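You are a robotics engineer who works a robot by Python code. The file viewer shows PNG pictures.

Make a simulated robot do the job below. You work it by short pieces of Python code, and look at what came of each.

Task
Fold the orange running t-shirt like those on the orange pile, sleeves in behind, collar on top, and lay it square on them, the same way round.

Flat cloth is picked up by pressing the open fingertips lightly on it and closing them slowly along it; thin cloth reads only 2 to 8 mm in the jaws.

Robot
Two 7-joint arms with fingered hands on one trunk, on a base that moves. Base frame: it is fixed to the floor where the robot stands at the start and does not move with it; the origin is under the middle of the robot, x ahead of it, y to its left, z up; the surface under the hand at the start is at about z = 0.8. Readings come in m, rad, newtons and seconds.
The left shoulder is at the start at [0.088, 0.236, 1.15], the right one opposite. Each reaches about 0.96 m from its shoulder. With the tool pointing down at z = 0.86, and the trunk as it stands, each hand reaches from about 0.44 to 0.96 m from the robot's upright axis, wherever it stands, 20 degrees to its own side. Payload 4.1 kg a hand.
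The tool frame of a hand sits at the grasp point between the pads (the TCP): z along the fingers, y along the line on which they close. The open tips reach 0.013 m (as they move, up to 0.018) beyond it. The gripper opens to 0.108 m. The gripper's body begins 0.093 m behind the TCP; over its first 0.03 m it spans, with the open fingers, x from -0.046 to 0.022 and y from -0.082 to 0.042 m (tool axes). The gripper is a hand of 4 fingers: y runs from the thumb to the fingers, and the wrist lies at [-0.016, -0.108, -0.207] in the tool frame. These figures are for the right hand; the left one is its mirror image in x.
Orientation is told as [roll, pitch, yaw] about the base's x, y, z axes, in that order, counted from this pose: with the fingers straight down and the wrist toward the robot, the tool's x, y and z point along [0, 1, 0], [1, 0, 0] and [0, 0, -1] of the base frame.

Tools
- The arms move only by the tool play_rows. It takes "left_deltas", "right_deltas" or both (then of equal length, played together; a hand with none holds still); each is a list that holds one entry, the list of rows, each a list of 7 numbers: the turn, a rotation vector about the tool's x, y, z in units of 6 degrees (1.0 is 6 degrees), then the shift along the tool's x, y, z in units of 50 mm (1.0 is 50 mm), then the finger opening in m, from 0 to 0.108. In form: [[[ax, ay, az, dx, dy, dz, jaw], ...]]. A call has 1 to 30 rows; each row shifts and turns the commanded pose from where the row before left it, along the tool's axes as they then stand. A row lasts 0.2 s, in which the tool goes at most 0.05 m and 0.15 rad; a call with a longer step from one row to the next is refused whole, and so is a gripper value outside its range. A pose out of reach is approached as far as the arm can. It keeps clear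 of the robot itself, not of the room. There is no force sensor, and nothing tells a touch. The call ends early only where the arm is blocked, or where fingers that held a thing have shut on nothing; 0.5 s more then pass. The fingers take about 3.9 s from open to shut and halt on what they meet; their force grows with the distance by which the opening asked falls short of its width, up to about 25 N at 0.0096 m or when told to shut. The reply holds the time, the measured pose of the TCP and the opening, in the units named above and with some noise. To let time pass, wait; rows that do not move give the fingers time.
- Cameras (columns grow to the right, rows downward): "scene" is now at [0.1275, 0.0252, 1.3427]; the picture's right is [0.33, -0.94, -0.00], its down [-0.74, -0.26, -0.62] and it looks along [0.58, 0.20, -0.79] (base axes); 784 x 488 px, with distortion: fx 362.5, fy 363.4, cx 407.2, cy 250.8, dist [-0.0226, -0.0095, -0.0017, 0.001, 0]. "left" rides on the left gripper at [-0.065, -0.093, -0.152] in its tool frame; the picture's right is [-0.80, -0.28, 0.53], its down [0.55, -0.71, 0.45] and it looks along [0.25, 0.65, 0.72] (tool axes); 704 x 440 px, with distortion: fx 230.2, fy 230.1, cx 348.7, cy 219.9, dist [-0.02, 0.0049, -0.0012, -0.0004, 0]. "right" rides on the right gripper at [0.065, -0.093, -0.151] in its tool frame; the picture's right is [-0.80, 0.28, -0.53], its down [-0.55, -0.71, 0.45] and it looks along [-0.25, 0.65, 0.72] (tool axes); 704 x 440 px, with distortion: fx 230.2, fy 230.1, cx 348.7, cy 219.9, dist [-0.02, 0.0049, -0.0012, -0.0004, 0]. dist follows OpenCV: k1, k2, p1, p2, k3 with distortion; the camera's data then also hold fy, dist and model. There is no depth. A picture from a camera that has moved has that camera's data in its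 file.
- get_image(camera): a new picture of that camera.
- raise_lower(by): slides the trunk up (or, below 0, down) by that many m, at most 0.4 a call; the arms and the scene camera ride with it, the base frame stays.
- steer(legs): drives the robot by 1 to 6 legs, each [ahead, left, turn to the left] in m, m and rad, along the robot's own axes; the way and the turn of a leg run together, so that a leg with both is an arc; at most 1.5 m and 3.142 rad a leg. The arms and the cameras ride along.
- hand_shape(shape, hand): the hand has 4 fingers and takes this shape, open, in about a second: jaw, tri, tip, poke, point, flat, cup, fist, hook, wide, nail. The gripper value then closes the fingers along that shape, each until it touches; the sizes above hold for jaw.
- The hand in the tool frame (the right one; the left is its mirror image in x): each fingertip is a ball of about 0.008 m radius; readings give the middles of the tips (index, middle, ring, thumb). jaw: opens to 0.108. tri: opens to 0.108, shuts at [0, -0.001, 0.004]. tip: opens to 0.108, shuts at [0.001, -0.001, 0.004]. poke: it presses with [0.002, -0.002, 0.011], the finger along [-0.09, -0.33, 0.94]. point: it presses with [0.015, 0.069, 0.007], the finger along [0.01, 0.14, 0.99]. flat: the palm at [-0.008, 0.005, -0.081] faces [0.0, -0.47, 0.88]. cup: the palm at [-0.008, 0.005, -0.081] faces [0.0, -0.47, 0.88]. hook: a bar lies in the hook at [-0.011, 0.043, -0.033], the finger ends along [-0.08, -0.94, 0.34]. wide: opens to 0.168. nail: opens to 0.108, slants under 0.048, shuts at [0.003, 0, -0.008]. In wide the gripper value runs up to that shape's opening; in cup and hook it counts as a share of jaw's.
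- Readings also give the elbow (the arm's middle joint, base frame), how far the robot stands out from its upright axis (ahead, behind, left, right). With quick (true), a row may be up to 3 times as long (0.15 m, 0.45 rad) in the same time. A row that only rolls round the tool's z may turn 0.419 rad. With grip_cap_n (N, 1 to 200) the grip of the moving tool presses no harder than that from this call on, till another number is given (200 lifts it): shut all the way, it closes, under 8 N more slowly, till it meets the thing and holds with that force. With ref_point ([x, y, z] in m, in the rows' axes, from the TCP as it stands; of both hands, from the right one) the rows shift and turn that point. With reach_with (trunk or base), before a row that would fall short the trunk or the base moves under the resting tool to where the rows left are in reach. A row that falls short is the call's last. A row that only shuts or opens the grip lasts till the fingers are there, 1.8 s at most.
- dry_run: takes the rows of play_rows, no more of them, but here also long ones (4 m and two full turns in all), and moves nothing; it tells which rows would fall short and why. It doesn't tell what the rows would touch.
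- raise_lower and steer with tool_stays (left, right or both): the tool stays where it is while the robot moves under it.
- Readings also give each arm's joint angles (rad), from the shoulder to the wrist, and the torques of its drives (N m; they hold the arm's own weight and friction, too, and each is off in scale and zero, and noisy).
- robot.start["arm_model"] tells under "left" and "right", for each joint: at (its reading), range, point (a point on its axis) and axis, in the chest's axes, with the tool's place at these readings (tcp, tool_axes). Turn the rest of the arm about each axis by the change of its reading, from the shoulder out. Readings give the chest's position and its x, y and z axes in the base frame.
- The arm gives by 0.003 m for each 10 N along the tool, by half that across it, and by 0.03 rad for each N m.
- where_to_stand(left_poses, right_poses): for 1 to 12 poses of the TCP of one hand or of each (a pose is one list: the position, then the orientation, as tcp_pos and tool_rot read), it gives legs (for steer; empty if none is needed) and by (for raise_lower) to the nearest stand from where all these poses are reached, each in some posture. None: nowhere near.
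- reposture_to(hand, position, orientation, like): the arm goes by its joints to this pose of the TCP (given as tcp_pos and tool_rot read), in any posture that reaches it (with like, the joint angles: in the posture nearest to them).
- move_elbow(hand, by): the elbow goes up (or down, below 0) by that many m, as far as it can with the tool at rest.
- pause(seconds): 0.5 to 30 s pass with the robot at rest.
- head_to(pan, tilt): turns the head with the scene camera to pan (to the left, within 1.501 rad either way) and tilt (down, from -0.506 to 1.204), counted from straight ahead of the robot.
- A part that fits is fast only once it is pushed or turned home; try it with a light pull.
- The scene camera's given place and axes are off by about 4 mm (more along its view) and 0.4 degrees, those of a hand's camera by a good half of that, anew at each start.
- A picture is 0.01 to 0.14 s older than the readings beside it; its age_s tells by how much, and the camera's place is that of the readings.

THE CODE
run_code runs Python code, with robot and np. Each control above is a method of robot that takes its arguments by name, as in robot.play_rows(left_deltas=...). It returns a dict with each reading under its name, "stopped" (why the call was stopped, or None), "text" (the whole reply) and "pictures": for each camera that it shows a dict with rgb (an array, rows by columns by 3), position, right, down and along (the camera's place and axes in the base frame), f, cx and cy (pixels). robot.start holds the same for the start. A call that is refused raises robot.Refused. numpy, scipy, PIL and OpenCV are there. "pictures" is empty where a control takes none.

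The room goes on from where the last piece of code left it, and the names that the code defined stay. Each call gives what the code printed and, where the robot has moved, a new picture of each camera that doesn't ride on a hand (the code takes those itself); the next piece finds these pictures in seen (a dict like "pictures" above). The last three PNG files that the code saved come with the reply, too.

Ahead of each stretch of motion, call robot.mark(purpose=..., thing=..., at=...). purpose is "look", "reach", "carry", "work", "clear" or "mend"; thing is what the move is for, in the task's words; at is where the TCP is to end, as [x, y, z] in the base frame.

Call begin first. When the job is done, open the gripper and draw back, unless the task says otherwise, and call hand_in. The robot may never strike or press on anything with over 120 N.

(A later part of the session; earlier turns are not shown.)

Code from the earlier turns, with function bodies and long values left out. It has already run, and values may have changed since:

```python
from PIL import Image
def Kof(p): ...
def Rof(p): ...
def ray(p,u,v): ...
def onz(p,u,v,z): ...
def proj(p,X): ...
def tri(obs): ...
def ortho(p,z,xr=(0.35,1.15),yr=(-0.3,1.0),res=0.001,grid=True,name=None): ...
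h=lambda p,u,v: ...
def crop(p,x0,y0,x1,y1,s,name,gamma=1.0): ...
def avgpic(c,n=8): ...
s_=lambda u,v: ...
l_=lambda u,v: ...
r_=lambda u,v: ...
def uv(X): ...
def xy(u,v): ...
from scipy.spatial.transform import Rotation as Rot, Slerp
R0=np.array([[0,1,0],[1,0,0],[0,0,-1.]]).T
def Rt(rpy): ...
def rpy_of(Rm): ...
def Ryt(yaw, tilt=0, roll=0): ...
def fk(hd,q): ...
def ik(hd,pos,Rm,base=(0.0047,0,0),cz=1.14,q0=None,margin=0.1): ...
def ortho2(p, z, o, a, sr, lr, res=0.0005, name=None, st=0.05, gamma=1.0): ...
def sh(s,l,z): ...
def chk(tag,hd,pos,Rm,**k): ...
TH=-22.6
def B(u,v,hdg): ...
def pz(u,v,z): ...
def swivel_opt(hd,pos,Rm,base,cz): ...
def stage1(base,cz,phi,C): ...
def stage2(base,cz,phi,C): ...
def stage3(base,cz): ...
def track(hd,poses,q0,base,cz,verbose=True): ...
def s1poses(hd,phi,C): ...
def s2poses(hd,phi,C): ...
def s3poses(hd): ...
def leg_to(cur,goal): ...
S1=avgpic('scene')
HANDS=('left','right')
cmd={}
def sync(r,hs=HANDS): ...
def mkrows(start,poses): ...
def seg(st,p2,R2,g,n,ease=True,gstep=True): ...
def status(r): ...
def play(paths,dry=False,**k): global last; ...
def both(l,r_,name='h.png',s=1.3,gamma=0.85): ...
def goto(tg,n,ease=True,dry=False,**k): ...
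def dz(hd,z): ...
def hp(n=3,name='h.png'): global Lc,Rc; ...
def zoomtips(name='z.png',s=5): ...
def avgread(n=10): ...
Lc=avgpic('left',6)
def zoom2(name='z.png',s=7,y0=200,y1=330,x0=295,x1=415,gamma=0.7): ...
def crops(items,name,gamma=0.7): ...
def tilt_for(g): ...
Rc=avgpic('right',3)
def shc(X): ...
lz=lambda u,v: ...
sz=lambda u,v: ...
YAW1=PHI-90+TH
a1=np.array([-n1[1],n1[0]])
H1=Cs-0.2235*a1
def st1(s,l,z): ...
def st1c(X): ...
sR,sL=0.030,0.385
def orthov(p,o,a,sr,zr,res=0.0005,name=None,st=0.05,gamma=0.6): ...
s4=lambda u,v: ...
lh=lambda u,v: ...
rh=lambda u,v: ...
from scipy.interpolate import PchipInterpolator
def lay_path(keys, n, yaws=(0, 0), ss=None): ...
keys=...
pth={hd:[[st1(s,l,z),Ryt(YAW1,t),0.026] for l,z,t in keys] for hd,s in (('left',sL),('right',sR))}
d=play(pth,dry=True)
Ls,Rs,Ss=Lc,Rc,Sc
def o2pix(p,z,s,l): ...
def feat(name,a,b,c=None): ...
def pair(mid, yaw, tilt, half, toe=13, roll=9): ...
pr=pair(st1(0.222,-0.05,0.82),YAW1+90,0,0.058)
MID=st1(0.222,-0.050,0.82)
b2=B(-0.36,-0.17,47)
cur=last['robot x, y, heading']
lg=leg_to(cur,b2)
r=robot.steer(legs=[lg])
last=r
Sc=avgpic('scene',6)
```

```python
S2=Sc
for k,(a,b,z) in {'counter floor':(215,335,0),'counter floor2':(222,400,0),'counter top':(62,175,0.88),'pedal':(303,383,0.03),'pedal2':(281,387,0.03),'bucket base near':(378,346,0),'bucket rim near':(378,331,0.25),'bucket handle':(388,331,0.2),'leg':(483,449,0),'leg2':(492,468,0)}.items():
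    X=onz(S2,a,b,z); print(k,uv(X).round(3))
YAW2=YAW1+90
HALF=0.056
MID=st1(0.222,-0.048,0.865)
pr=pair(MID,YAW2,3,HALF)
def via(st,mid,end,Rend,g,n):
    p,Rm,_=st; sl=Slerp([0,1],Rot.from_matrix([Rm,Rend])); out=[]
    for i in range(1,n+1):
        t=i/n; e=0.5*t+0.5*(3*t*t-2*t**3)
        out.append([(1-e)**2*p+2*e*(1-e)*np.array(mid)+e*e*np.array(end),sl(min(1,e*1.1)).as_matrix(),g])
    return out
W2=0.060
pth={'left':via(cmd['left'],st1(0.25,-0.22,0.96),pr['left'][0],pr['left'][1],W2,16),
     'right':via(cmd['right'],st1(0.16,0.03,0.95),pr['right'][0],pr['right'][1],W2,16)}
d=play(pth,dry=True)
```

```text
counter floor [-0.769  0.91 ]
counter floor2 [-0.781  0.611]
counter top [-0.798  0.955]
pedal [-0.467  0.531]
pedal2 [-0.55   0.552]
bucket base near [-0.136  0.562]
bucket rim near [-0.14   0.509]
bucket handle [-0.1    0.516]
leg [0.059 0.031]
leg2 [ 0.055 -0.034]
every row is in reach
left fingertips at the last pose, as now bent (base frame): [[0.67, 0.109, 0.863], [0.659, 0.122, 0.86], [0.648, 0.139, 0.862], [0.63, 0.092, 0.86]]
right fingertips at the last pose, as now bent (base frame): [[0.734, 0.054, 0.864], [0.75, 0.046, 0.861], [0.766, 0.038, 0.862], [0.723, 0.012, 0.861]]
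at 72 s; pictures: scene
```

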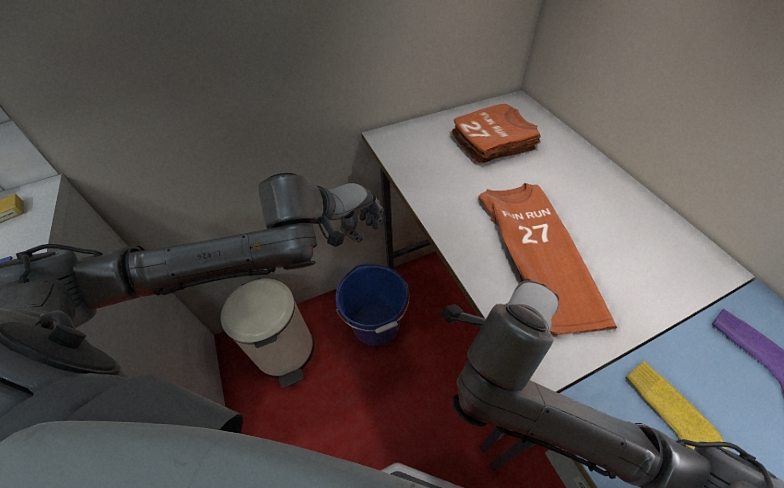

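```python
r=play(pth)
hp(); zoom2(y0=170,y1=380,x0=250,x1=460,s=4)
i2=ortho2(Lc,0.82,H1,a1,(0.05,0.45),(-0.2,0.1),res=0.0004,gamma=0.7)
i3=ortho2(Rc,0.82,H1,a1,(0.05,0.45),(-0.2,0.1),res=0.0004,gamma=0.7)
Image.fromarray(np.hstack([i2,i3])).save('c2.png')
for hd in HANDS:
    p=np.array(r[hd+'_tcp_pos']); Rm=Rt(r[hd+'_tool_rot']); print(hd,[st1c(p+Rm@np.array(t)).tolist() for t in r[hd+'_fingertips']])
```

```text
t 75.9 stopped: None
 left p [0.6475, 0.104, 0.8649] err mm [-0.3 -1.5 -0.1] deg [ 0.4 -0.1 -0.1] grip 0.058 tipz [0.8561, 0.8538, 0.855, 0.8515]
    q [ 0.76  0.16 -0.96  1.45  0.06 -1.43  1.42] tau [20.3 -1.3  5.   5.2 -1.4  0.7  0.3] elb [-0.28  0.25] 1.005
 right p [0.7334, 0.0311, 0.8652] err mm [ 0.6 -1.5  0.2] deg [ 0.3  0.3 -0.1] grip 0.0574 tipz [0.8569, 0.8541, 0.8537, 0.8519]
    q [ 0.93  0.74 -1.08  1.44  1.22 -0.72  0.16] tau [21.8 10.5 11.3  5.8 -0.9  0.8  0.1] elb [ 0.21 -0.2 ] 1.126
left [[0.2554, -0.0858, 0.8641], [0.2597, -0.1035, 0.8618], [0.2644, -0.1218, 0.863], [0.1847, -0.1156, 0.8595]]
right [[0.2546, -0.0077, 0.8649], [0.259, 0.0093, 0.8621], [0.2645, 0.0265, 0.8617], [0.1856, 0.0216, 0.8599]]
at 76 s; pictures: scene, h.png, z.png, c2.png
```

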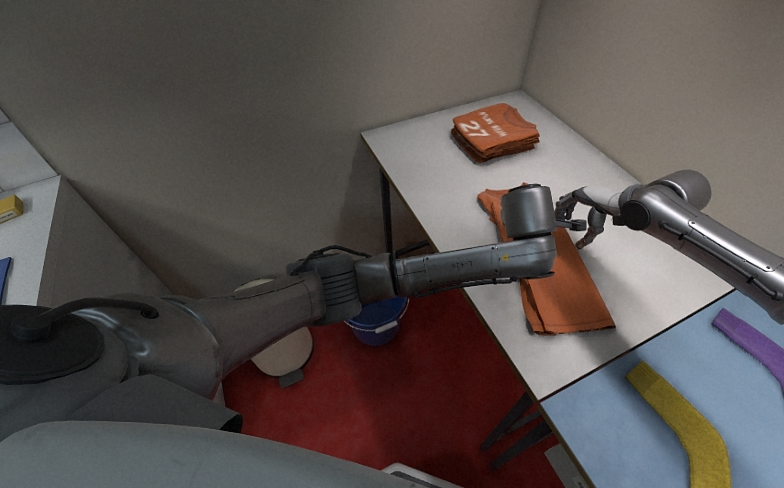

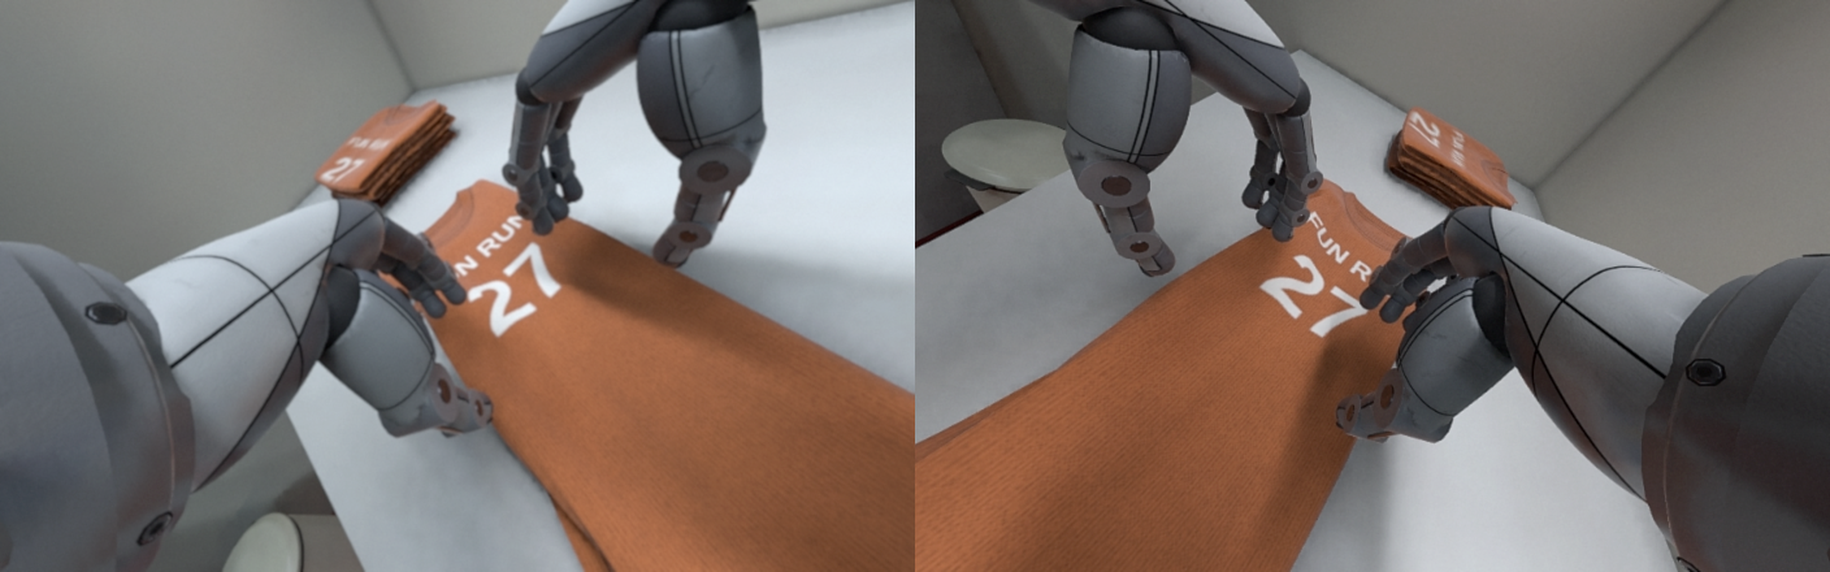

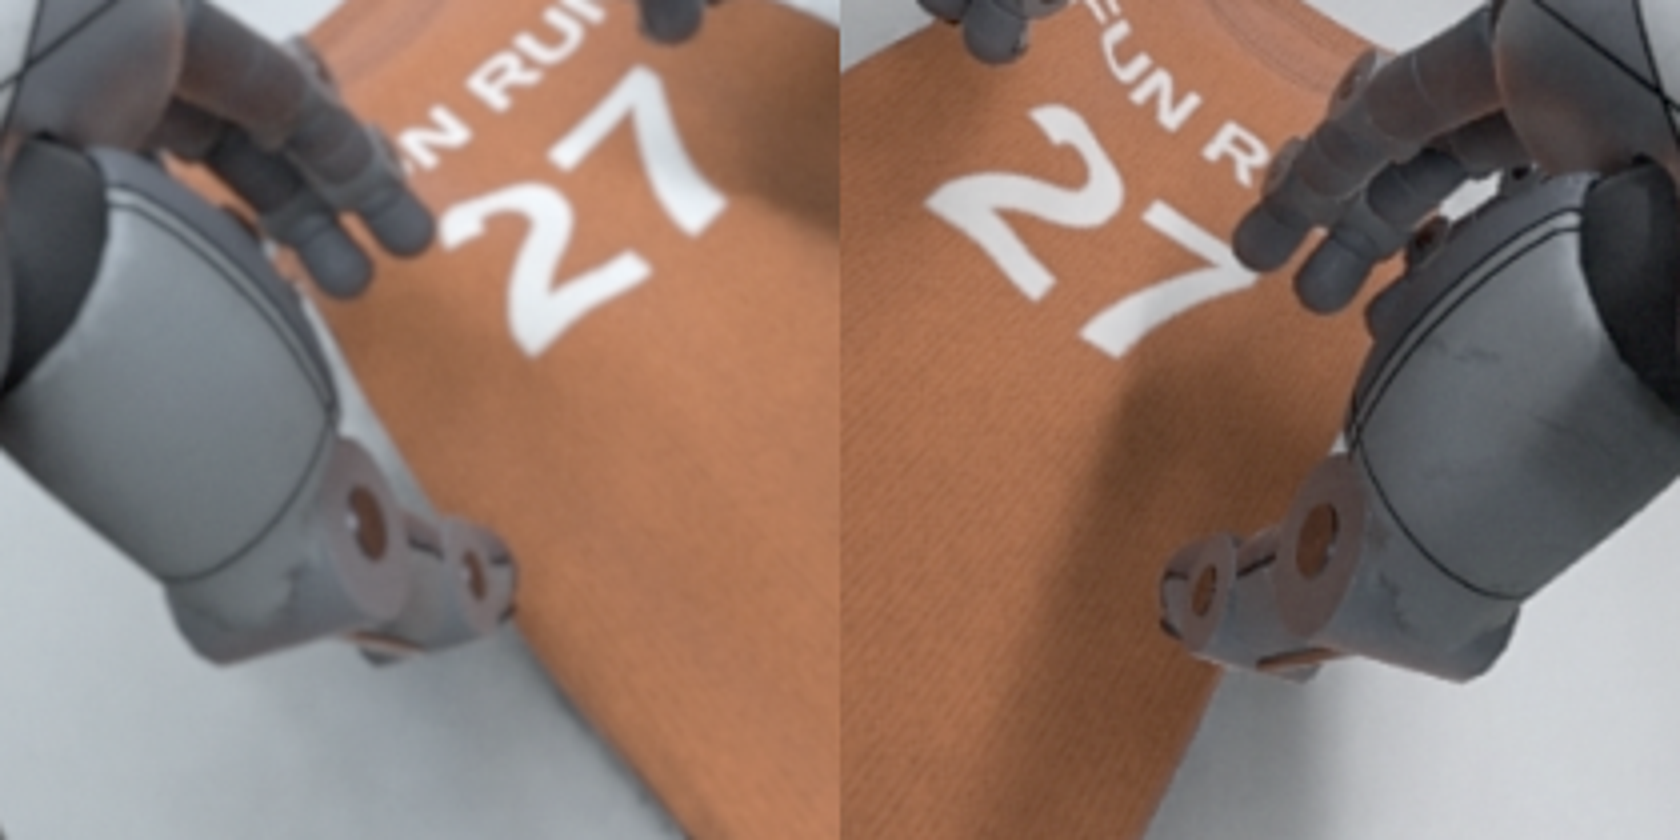

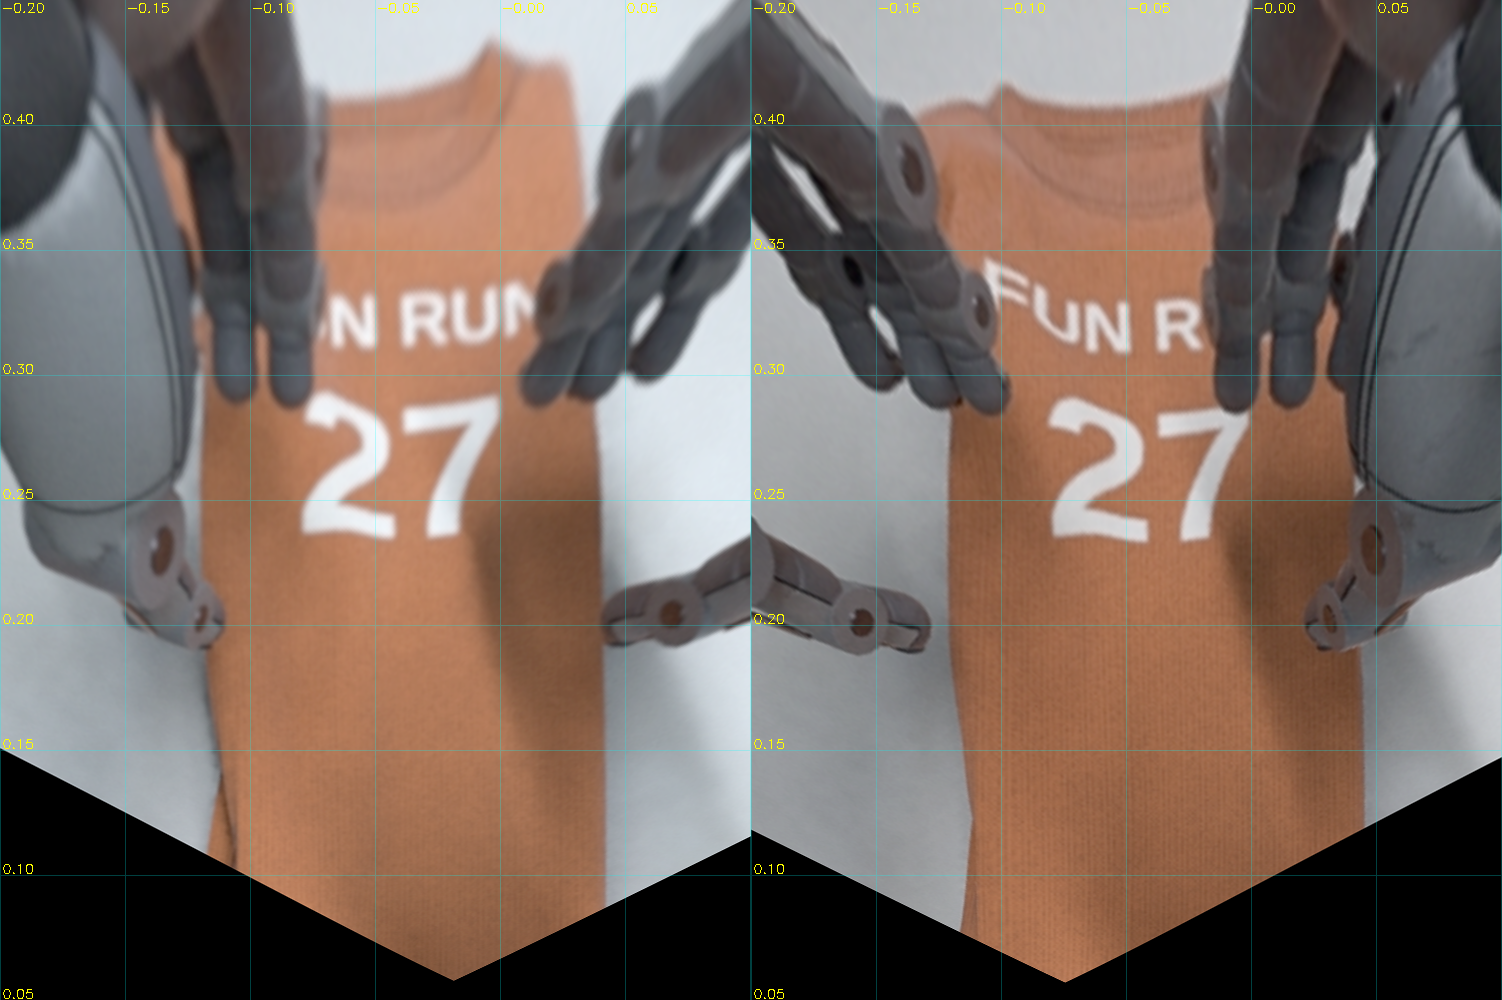

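```python
HALF=0.050
def pairgo(mid,yaw,tilt,g,n,half=None,dzs=(0,0),dry=False,**k):
    pr=pair(mid,yaw,tilt,HALF if half is None else half)
    return goto({hd:(pr[hd][0]+np.array([0,0,dzs[i]]),pr[hd][1],g) for i,hd in enumerate(HANDS)},n,dry=dry,**k)
M0=st1(0.222,-0.039,0.819)
pr=pair(M0,YAW2,2.3,HALF)
pth={hd:via(cmd[hd],pr[hd][0]+np.array([0,0,0.035]),pr[hd][0],pr[hd][1],W2,7) for hd in HANDS}
d=play(pth,dry=True)
if 'every row is in reach' in d['text']:
    r=play(pth)
    hp(); zoom2(y0=170,y1=380,x0=250,x1=460,s=4)
```

```text
every row is in reach
left fingertips at the last pose, as now bent (base frame): [[0.695, 0.109, 0.818], [0.685, 0.123, 0.815], [0.673, 0.139, 0.816], [0.627, 0.075, 0.814]]
right fingertips at the last pose, as now bent (base frame): [[0.744, 0.066, 0.818], [0.76, 0.058, 0.816], [0.776, 0.051, 0.816], [0.721, -0.006, 0.814]]
t 77.8 stopped: None
 left p [0.6594, 0.094, 0.8193] err mm [ 0.2 -1.7  0.3] deg [ 0.5  0.  -0. ] grip 0.0582 tipz [0.81, 0.8077, 0.8089, 0.8064]
    q [ 0.75  0.11 -0.99  1.29  0.03 -1.31  1.44] tau [20.2 -2.3  4.1  4.6 -1.2  0.6  0.3] elb [-0.27  0.23] 1.0
 right p [0.7351, 0.0285, 0.8194] err mm [ 0.  -2.2  0.4] deg [ 0.1 -0.1 -0. ] grip 0.0574 tipz [0.8107, 0.8079, 0.8076, 0.8066]
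    q [ 0.9   0.68 -1.09  1.33  1.24 -0.67  0.08] tau [22.7  9.9 10.7  5.1 -0.7  0.7  0. ] elb [ 0.2  -0.19] 1.105
at 78 s; pictures: scene, h.png, z.png
```

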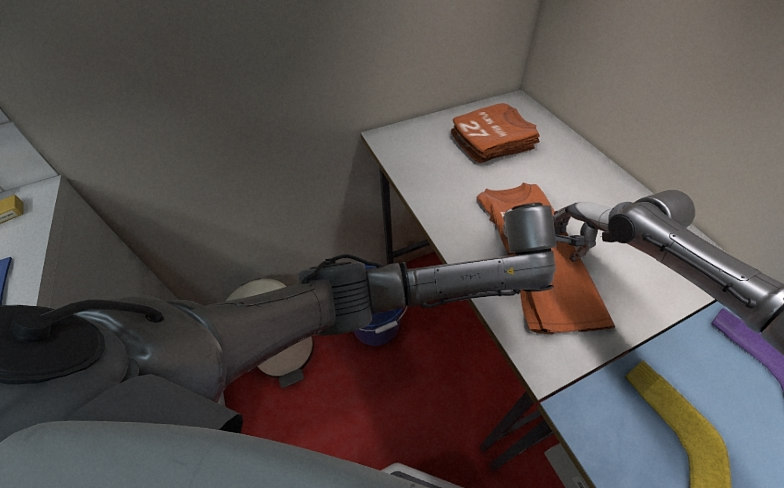

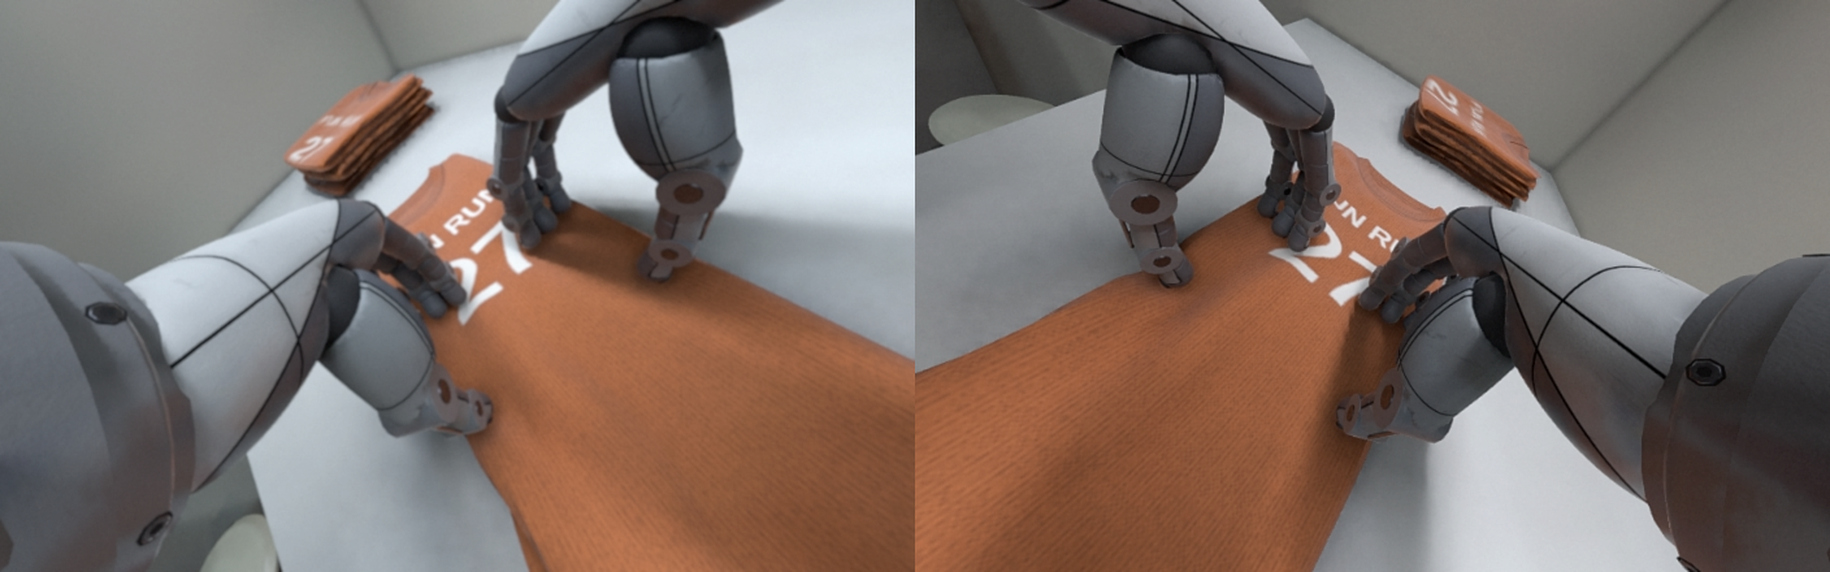

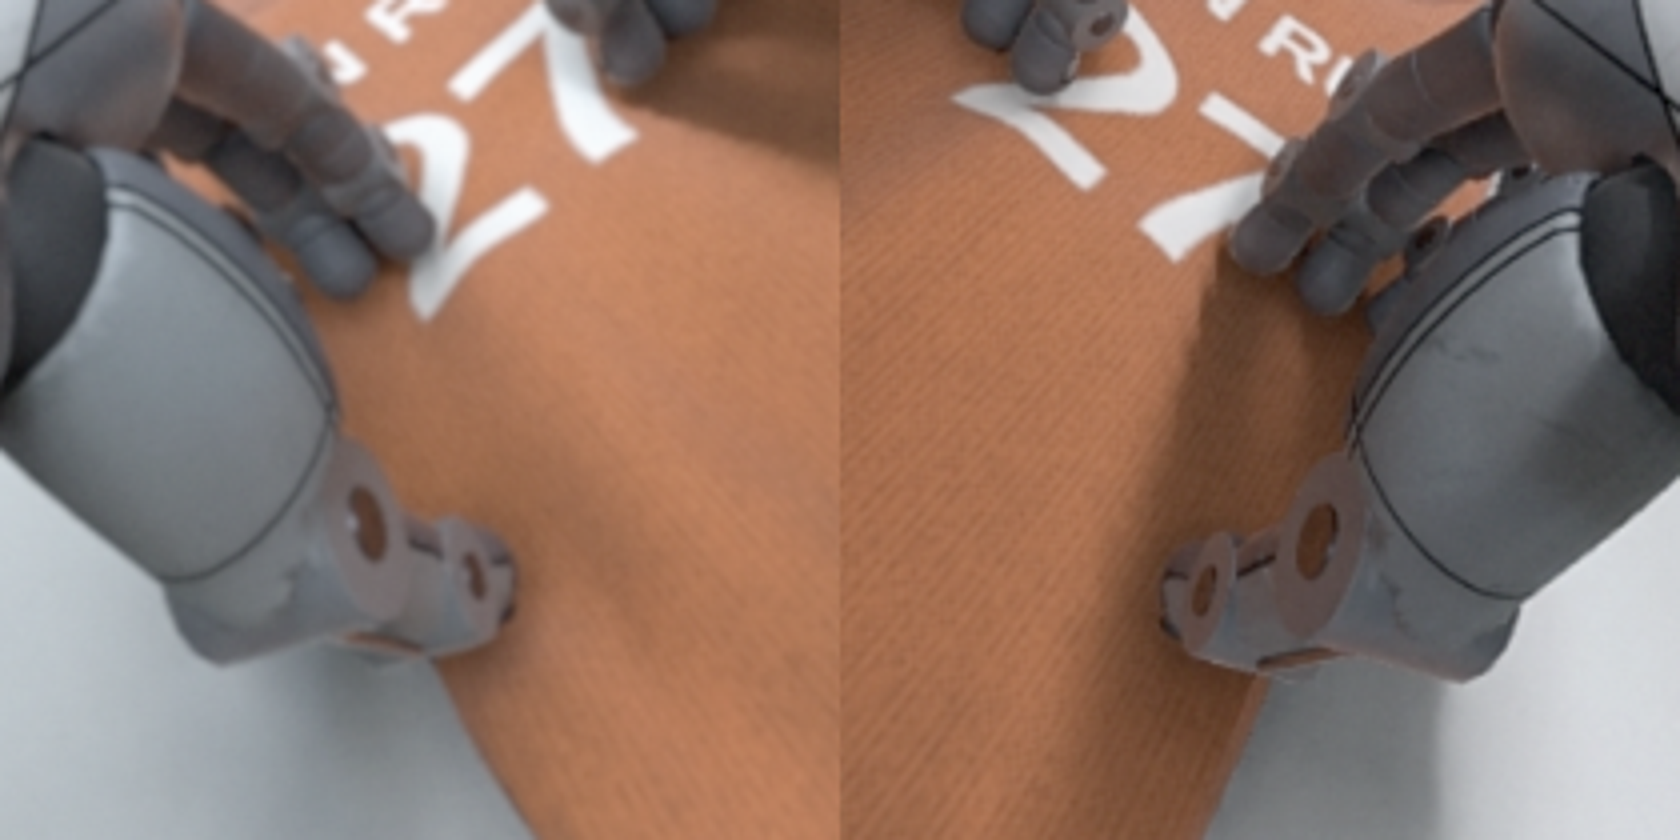

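```python
def pairpath(keys,yaw=None,half=None):
    out={hd:[] for hd in HANDS}
    for mid,tl,g in keys:
        pr=pair(mid,YAW2 if yaw is None else yaw,tl,HALF if half is None else half)
        for hd in HANDS: out[hd].append([pr[hd][0],pr[hd][1],g])
    return out
mz=lambda z:st1(0.222,-0.039,z)
r=play(pairpath([(mz(0.816),2.3,W2),(mz(0.8138),2.3,W2)]))
gs=(0.056,0.052,0.048,0.044,0.040,0.036,0.032,0.028)
r=play(pairpath([(mz(0.8135-0.001*i/7),tilt_for(g)-0.5,g) for i,g in enumerate(gs)]),grip_cap_n=12)
hp(); zoom2(y0=120,y1=380,x0=250,x1=560,s=3)
```

```text
t 78.7 stopped: None
 left p [0.6591, 0.094, 0.8176] err mm [-0.1 -1.7  3.8] deg [ 0.4  0.2 -0.2] grip 0.058 tipz [0.8082, 0.8059, 0.8071, 0.8048]
    q [ 0.75  0.11 -0.99  1.28  0.03 -1.3   1.44] tau [16.3 -2.   2.7  2.2 -0.3  0.2  0.1] elb [-0.27  0.23] 1.0
 right p [0.7353, 0.0292, 0.8172] err mm [ 0.2 -1.5  3.4] deg [ 0.  -0.1 -0. ] grip 0.059 tipz [0.8084, 0.8051, 0.8053, 0.8045]
    q [ 0.9   0.67 -1.1   1.31  1.24 -0.67  0.07] tau [18.9  9.1  8.   4.1 -0.4  0.1 -0.1] elb [ 0.2  -0.19] 1.104
t 80.8 stopped: None
 left p [0.659, 0.0938, 0.815] err mm [-0.2 -1.9  2.5] deg [ 0.4 -0.2 -0.2] grip 0.0248 tipz [0.8056, 0.8044, 0.8039, 0.8064]
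    q [ 0.75  0.12 -1.02  1.28 -0.   -1.29  1.48] tau [17.4 -2.2  3.5  3.4 -0.4  0.1  0.2] elb [-0.28  0.23] 0.999
 right p [0.735, 0.0304, 0.8152] err mm [-0.1 -0.3  2.7] deg [ 0.  -0.1  0.2] grip 0.0258 tipz [0.8065, 0.8047, 0.8048, 0.8057]
    q [ 0.88  0.68 -1.09  1.33  1.21 -0.63  0.08] tau [19.  11.4  9.5  4.7 -0.7  0.2 -0. ] elb [ 0.2  -0.19] 1.099
at 81 s; pictures: scene, h.png, z.png
```

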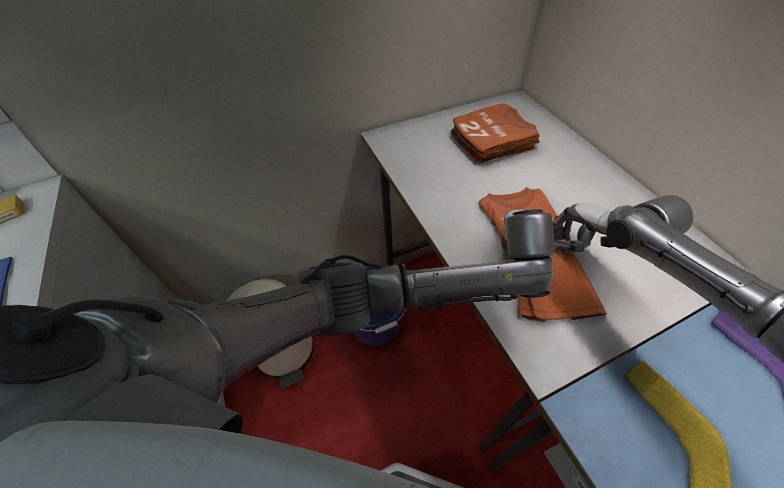

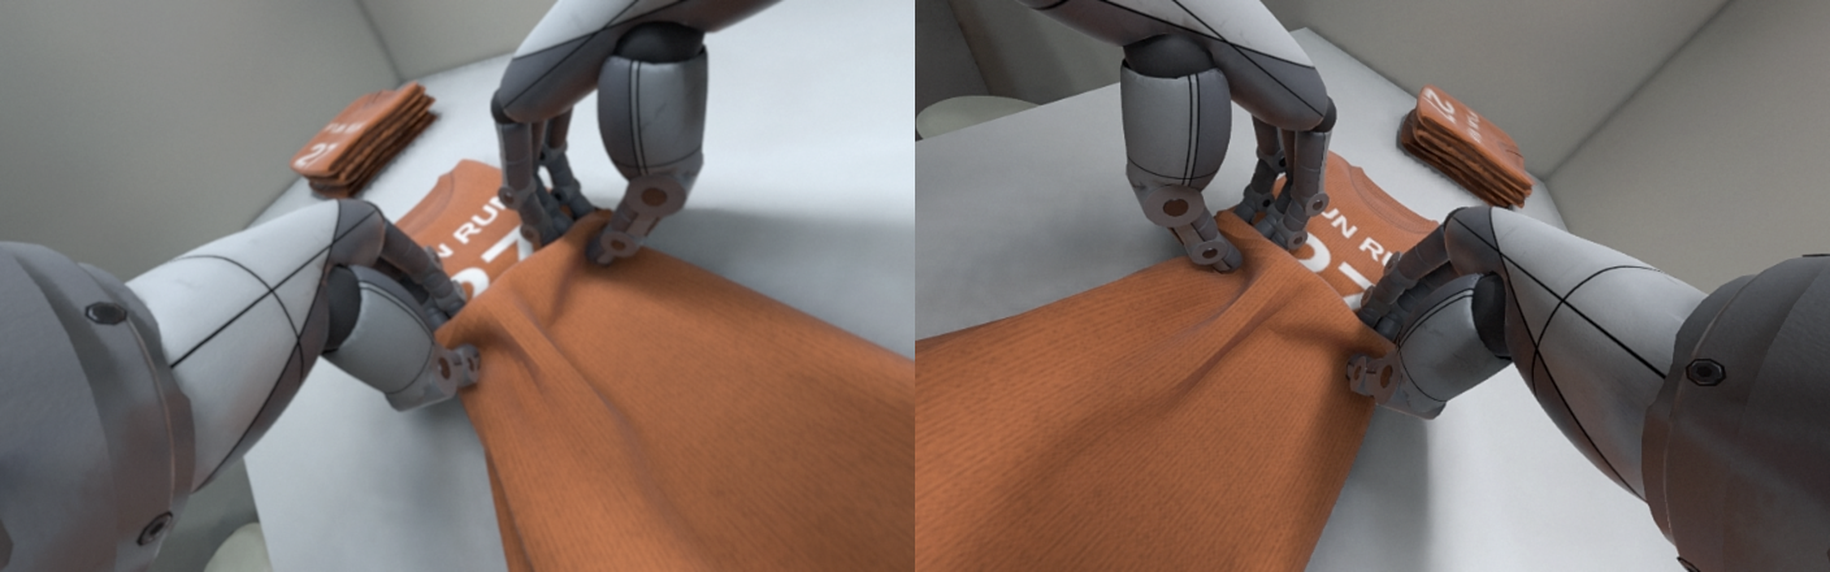

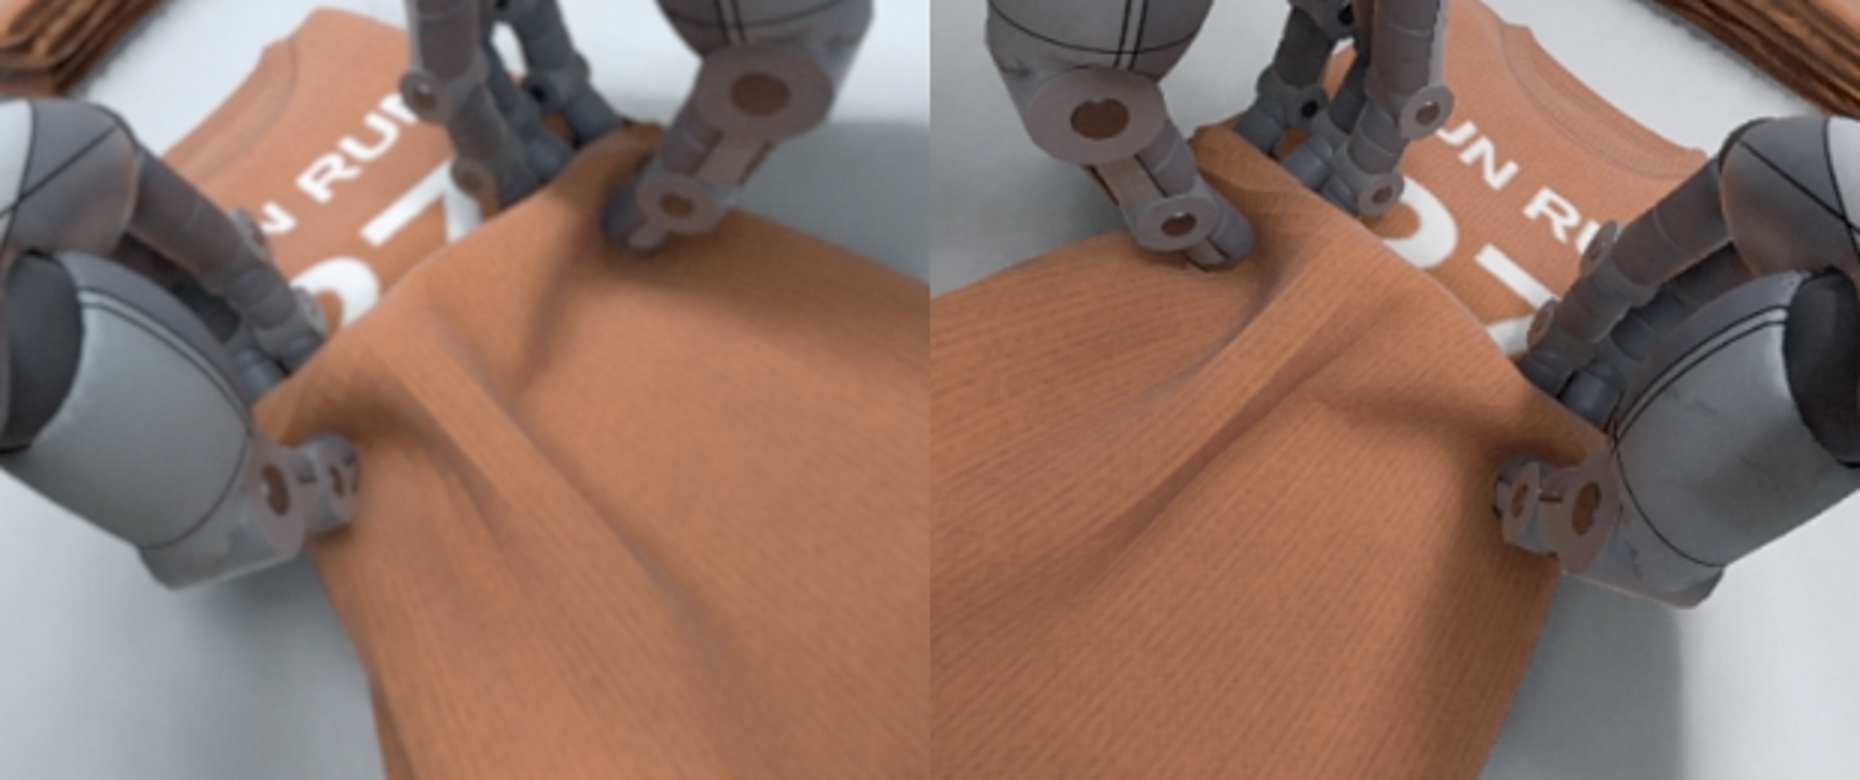

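```python
pth={hd:[] for hd in HANDS}
for z,tl,g,hf in ((0.8128,5.5,0.022,0.0508),(0.8132,6,0.017,0.0516),(0.8136,6.5,0.0,0.0524),(0.8138,6.5,0.0,0.053),(0.8138,6.5,0.0,0.053)):
    pr=pair(mz(z),YAW2,tl,hf)
    for hd in HANDS: pth[hd].append([pr[hd][0],pr[hd][1],g])
HALF=0.053
r=play(pth,grip_cap_n=12)
robot.mark(purpose='work',thing='orange running t-shirt: lift by the middle so that it folds in half',at=st1(0.37,-0.039,1.11).tolist())
r=pairgo(st1(0.272,-0.039,0.90),YAW2,5,0,10)
hp()
Sc=avgpic('scene',4); crop(Sc,400,110,700,380,4,'c1.png',0.7)
```

```text
t 82.7 stopped: None
 left p [0.6574, 0.0951, 0.8155] err mm [ 0.5 -2.6  1.7] deg [ 0.2 -0.2 -0.3] grip 0.0136 tipz [0.8063, 0.8034, 0.8063, 0.8061]
    q [ 0.74  0.12 -1.03  1.3  -0.05 -1.29  1.49] tau [16.9  0.2  3.6  3.5 -0.7 -0.3  0.2] elb [-0.28  0.23] 0.996
 right p [0.7371, 0.0285, 0.8164] err mm [-0.3 -0.2  2.6] deg [ 0.2  0.2 -0.2] grip 0.0116 tipz [0.8078, 0.8052, 0.8052, 0.807]
    q [ 0.86  0.69 -1.08  1.35  1.2  -0.6   0.07] tau [19.9 13.3  9.2  3.8 -1.1  0.1 -0.1] elb [ 0.2 -0.2] 1.095
t 85.3 stopped: None
 left p [0.69, 0.1334, 0.8997] err mm [ 0.6 -2.3 -0.3] deg [0.2 0.4 0.2] grip 0.0112 tipz [0.8903, 0.8878, 0.8878, 0.8906]
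    q [ 0.86  0.17 -0.92  1.35  0.11 -1.39  1.37] tau [21.8  0.3  5.   4.8 -1.6  0.3  0.3] elb [-0.26  0.26] 1.037
 right p [0.77, 0.0653, 0.9005] err mm [ 0.1 -1.4  0.5] deg [ 0.3  0.  -0.2] grip 0.0092 tipz [0.8916, 0.888, 0.8884, 0.8895]
    q [ 1.03  0.67 -1.07  1.29  1.31 -0.73  0.08] tau [23.1 13.  11.4  4.4 -1.2  0.8  0. ] elb [ 0.21 -0.16] 1.146
at 86 s; pictures: scene, h.png, c1.png
```

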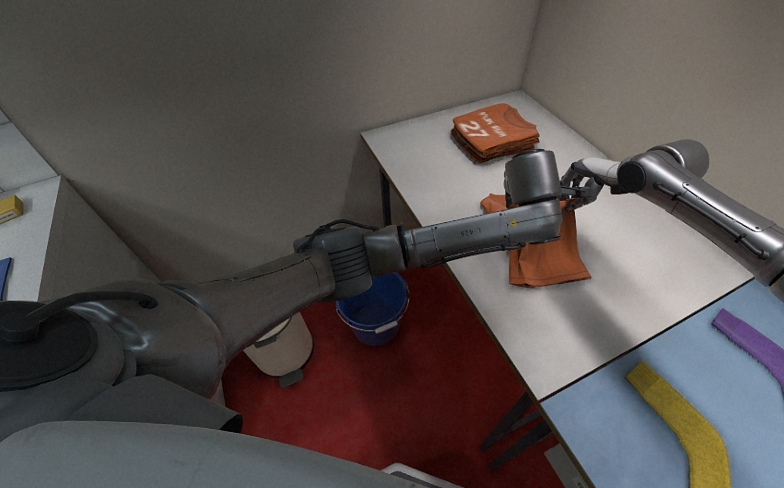

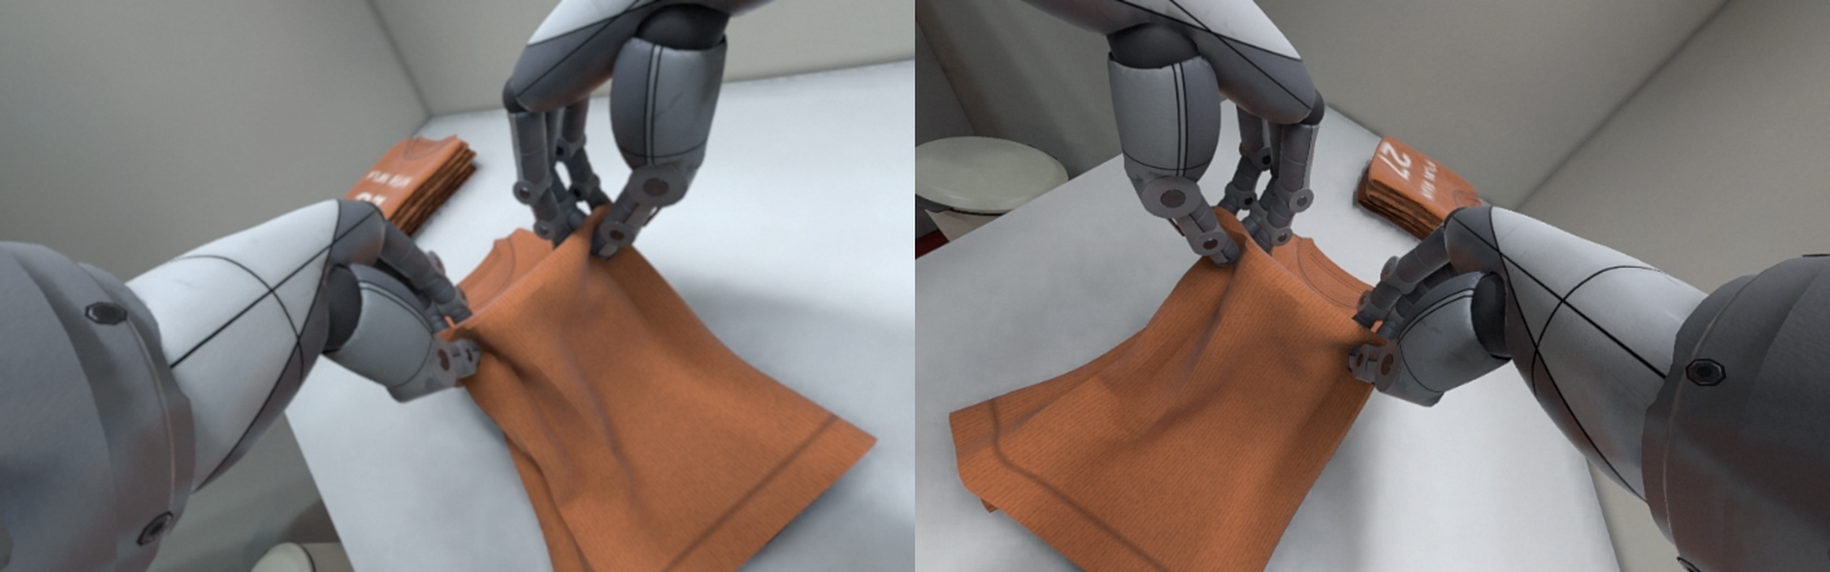

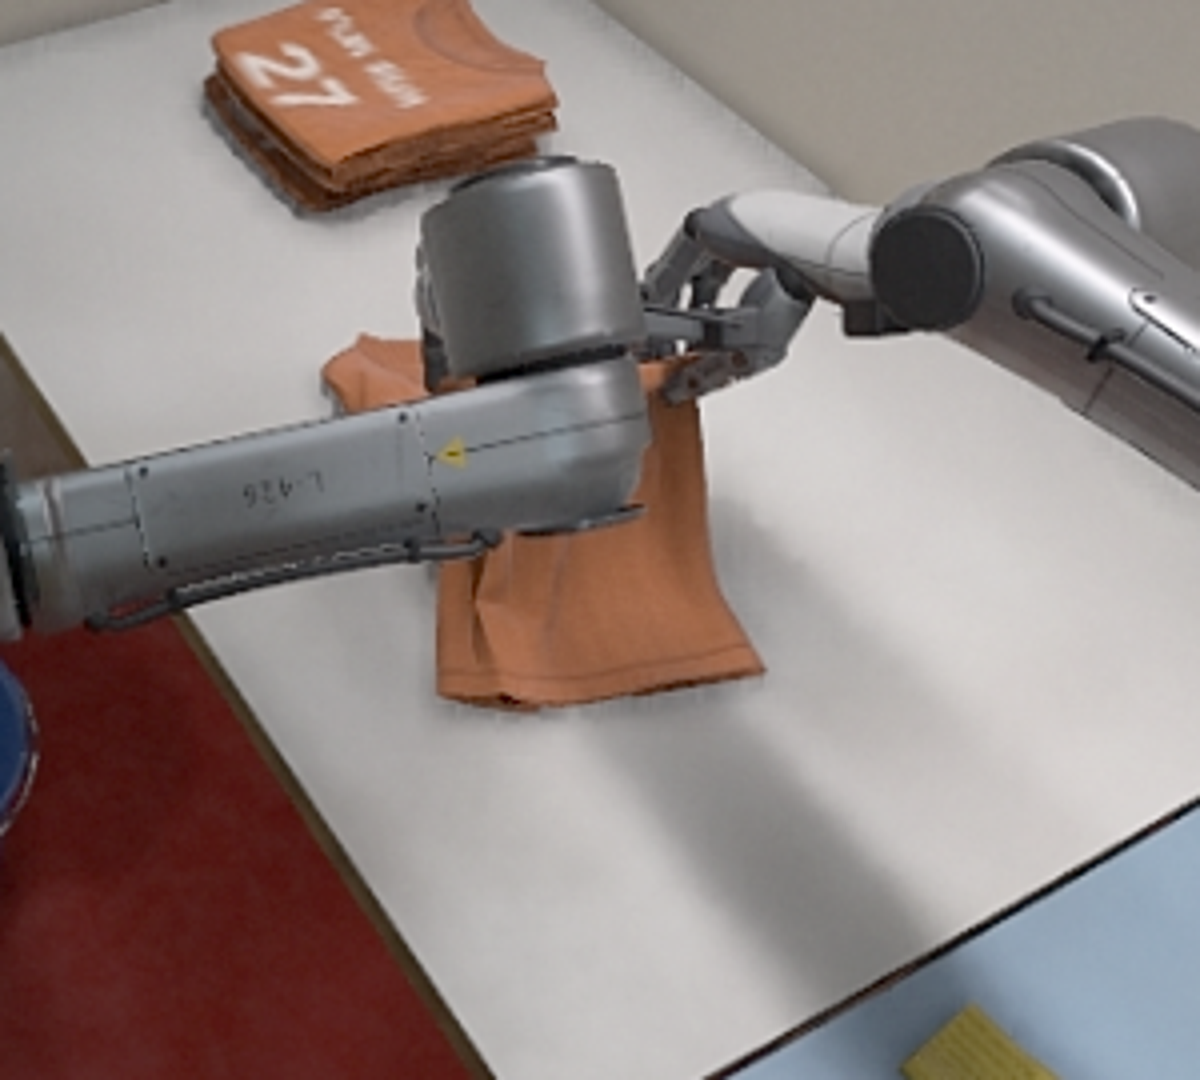

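```python
crops([(S1,270,125,385,210,7),(S2,440,95,555,180,7)],'c1.png',0.7)
b3=B(-0.30,0.215,20)
def layposes(hd):
    return [(f'{u:.2f}',*pair(pz(u,0.676,z),TH,t,0.055)[hd]) for u,z,t in ((0.49,1.11,20),(0.47,1.07,22),(0.38,1.03,35),(0.30,0.95,50),(0.26,0.89,62),(0.19,0.89,55))]
for hd,q0 in (('left',[1.2,0.55,-0.5,0.8,1.2,-0.9,-0.3]),('right',[1.44,0,-1.13,0.67,0.36,-1.07,1.39])):
    track(hd,layposes(hd),q0,b3,1.27)
```

```text
l 0.49     e0.000/0 [ 1.26  0.52 -0.47  0.72  1.3  -0.96 -0.44] elb [0.01 0.68] 1.22
   l 0.47     e0.000/0 [ 1.1   0.56 -0.45  0.94  1.26 -0.9  -0.37] elb [-0.02  0.7 ] 1.17
   l 0.38     e0.000/0 [ 0.68  0.68 -0.33  1.49  1.15 -0.71 -0.29] elb [-0.14  0.74] 1.06
   l 0.30     e0.000/0 [ 0.33  0.66 -0.2   1.64  1.49 -0.44 -0.81] elb [-0.25  0.72] 0.99
   l 0.26     e0.000/0 [ 0.21  0.41  0.14  1.49  1.93 -0.7  -1.56] elb [-0.27  0.64] 0.94
   l 0.19     e0.000/0 [ 0.04  0.54  0.06  1.74  1.81 -0.6  -1.29] elb [-0.34  0.67] 0.95
   r 0.49     e0.000/0 [ 1.46  0.03 -1.11  0.69  0.42 -1.05  1.29] elb [0.16 0.26] 1.23
   r 0.47     e0.000/0 [ 1.37  0.05 -1.15  0.81  0.3  -1.08  1.39] elb [0.16 0.24] 1.2
   r 0.38     e0.000/0 [ 1.2   0.07 -1.29  1.14 -0.08 -1.33  1.62] elb [0.16 0.21] 1.13
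   r 0.30     e0.000/0 [ 1.06 -0.04 -1.55  1.07 -0.41 -1.47  1.85] elb [0.11 0.22] 1.07
   r 0.26     e0.000/0 [ 0.96 -0.19 -1.75  0.77 -0.57 -1.52  2.04] elb [0.06 0.24] 1.04
   r 0.19     e0.000/0 [ 0.92 -0.19 -1.7   0.99 -0.55 -1.64  1.92] elb [0.05 0.24] 1.03
at 86 s; pictures: c1.png
```

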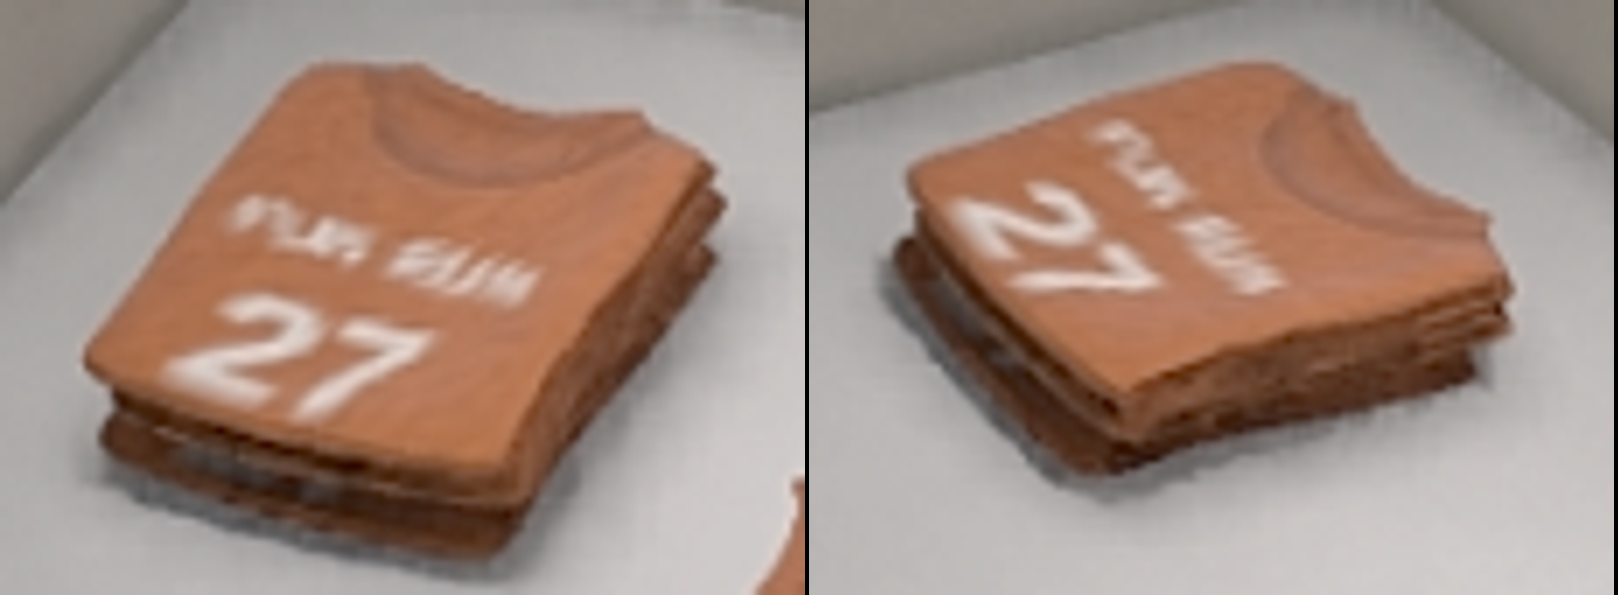

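```python
def uvz(X): return np.r_[uv(X),X[2]].round(4)
for k,(a,b) in {'neckR':((640,112),(1490,215)),'neckL':((418,65),(1352,102)),'7tr':((438,330),(1168,290)),'7b':((310,418),(1030,292)),'2bl':((158,378),(948,203)),'FR':((512,470),(1125,395)),'shR':((715,168),(1510,275))}.items():
    X,e=tri([(S1,270+a[0]/7-.5,125+a[1]/7-.5),(S2,440+(b[0]-809)/7-.5,95+b[1]/7-.5)]); print(k,uvz(X),e)
cur=last['robot x, y, heading']; print(cur)
def carry_over(Xgoal,yawgoal,cur,goal):
    d=np.array(Xgoal[:2])-np.array(goal[:2]); t=cur[2]-goal[2]; c,s=np.cos(t),np.sin(t)
    return np.array([cur[0]+c*d[0]-s*d[1],cur[1]+s*d[0]+c*d[1],Xgoal[2]]),yawgoal+np.degrees(t)
Xc,yawc=carry_over(pz(0.465,0.676,1.125),TH,cur,b3); print(uvz(Xc),yawc,YAW2)
def pair_spline(keys,n):
    # keys: (x,y,z,yaw,tilt,half)
    keys=np.array(keys,float); d=np.r_[0,np.cumsum(np.linalg.norm(np.diff(keys[:,:3],axis=0),axis=1)+1e-4)]
    f=PchipInterpolator(d/d[-1],keys); t=np.arange(1,n+1)/n; e=0.5*t+0.5*(3*t*t-2*t**3)
    out={hd:[] for hd in HANDS}
    for k in f(e):
        pr=pair(k[:3],k[3],k[4],k[5])
        for hd in HANDS: out[hd].append([pr[hd][0],pr[hd][1],0.0])
    return out
keys=[(*st1(0.272,-0.039,0.90),YAW2,5,0.053),(*st1(0.325,-0.039,0.98),YAW2,8,0.054),(*st1(0.365,-0.045,1.06),YAW2-3,12,0.055),(*(0.55*st1(0.39,-0.06,1.11)+0.45*Xc),0.5*(YAW2+yawc),16,0.055),(*Xc,yawc,20,0.055)]
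pth=pair_spline(keys,26)
d=play(pth,dry=True)
```

```text
neckR [0.448 0.622 0.868] [0.0, 0.0]
neckL [0.453 0.724 0.864] [0.0004, 0.0004]
7tr [0.302 0.639 0.866] [0.0023, 0.0023]
7b [0.253 0.666 0.86 ] [0.0002, 0.0002]
2bl [0.243 0.72  0.872] [0.0003, 0.0003]
FR [0.239 0.578 0.874] [0.0003, 0.0003]
shR [0.421 0.578 0.873] [0.0015, 0.0015]
[-0.0041, -0.1288, 0.404]
[0.128 0.571 1.125] 3.147494923285258 49.4
every row is in reach
left fingertips at the last pose, as now bent (base frame): [[0.743, 0.415, 1.127], [0.748, 0.432, 1.126], [0.747, 0.45, 1.127], [0.725, 0.426, 1.123]]
right fingertips at the last pose, as now bent (base frame): [[0.747, 0.33, 1.127], [0.753, 0.312, 1.126], [0.754, 0.294, 1.126], [0.73, 0.316, 1.121]]
at 86 s; pictures: scene
```

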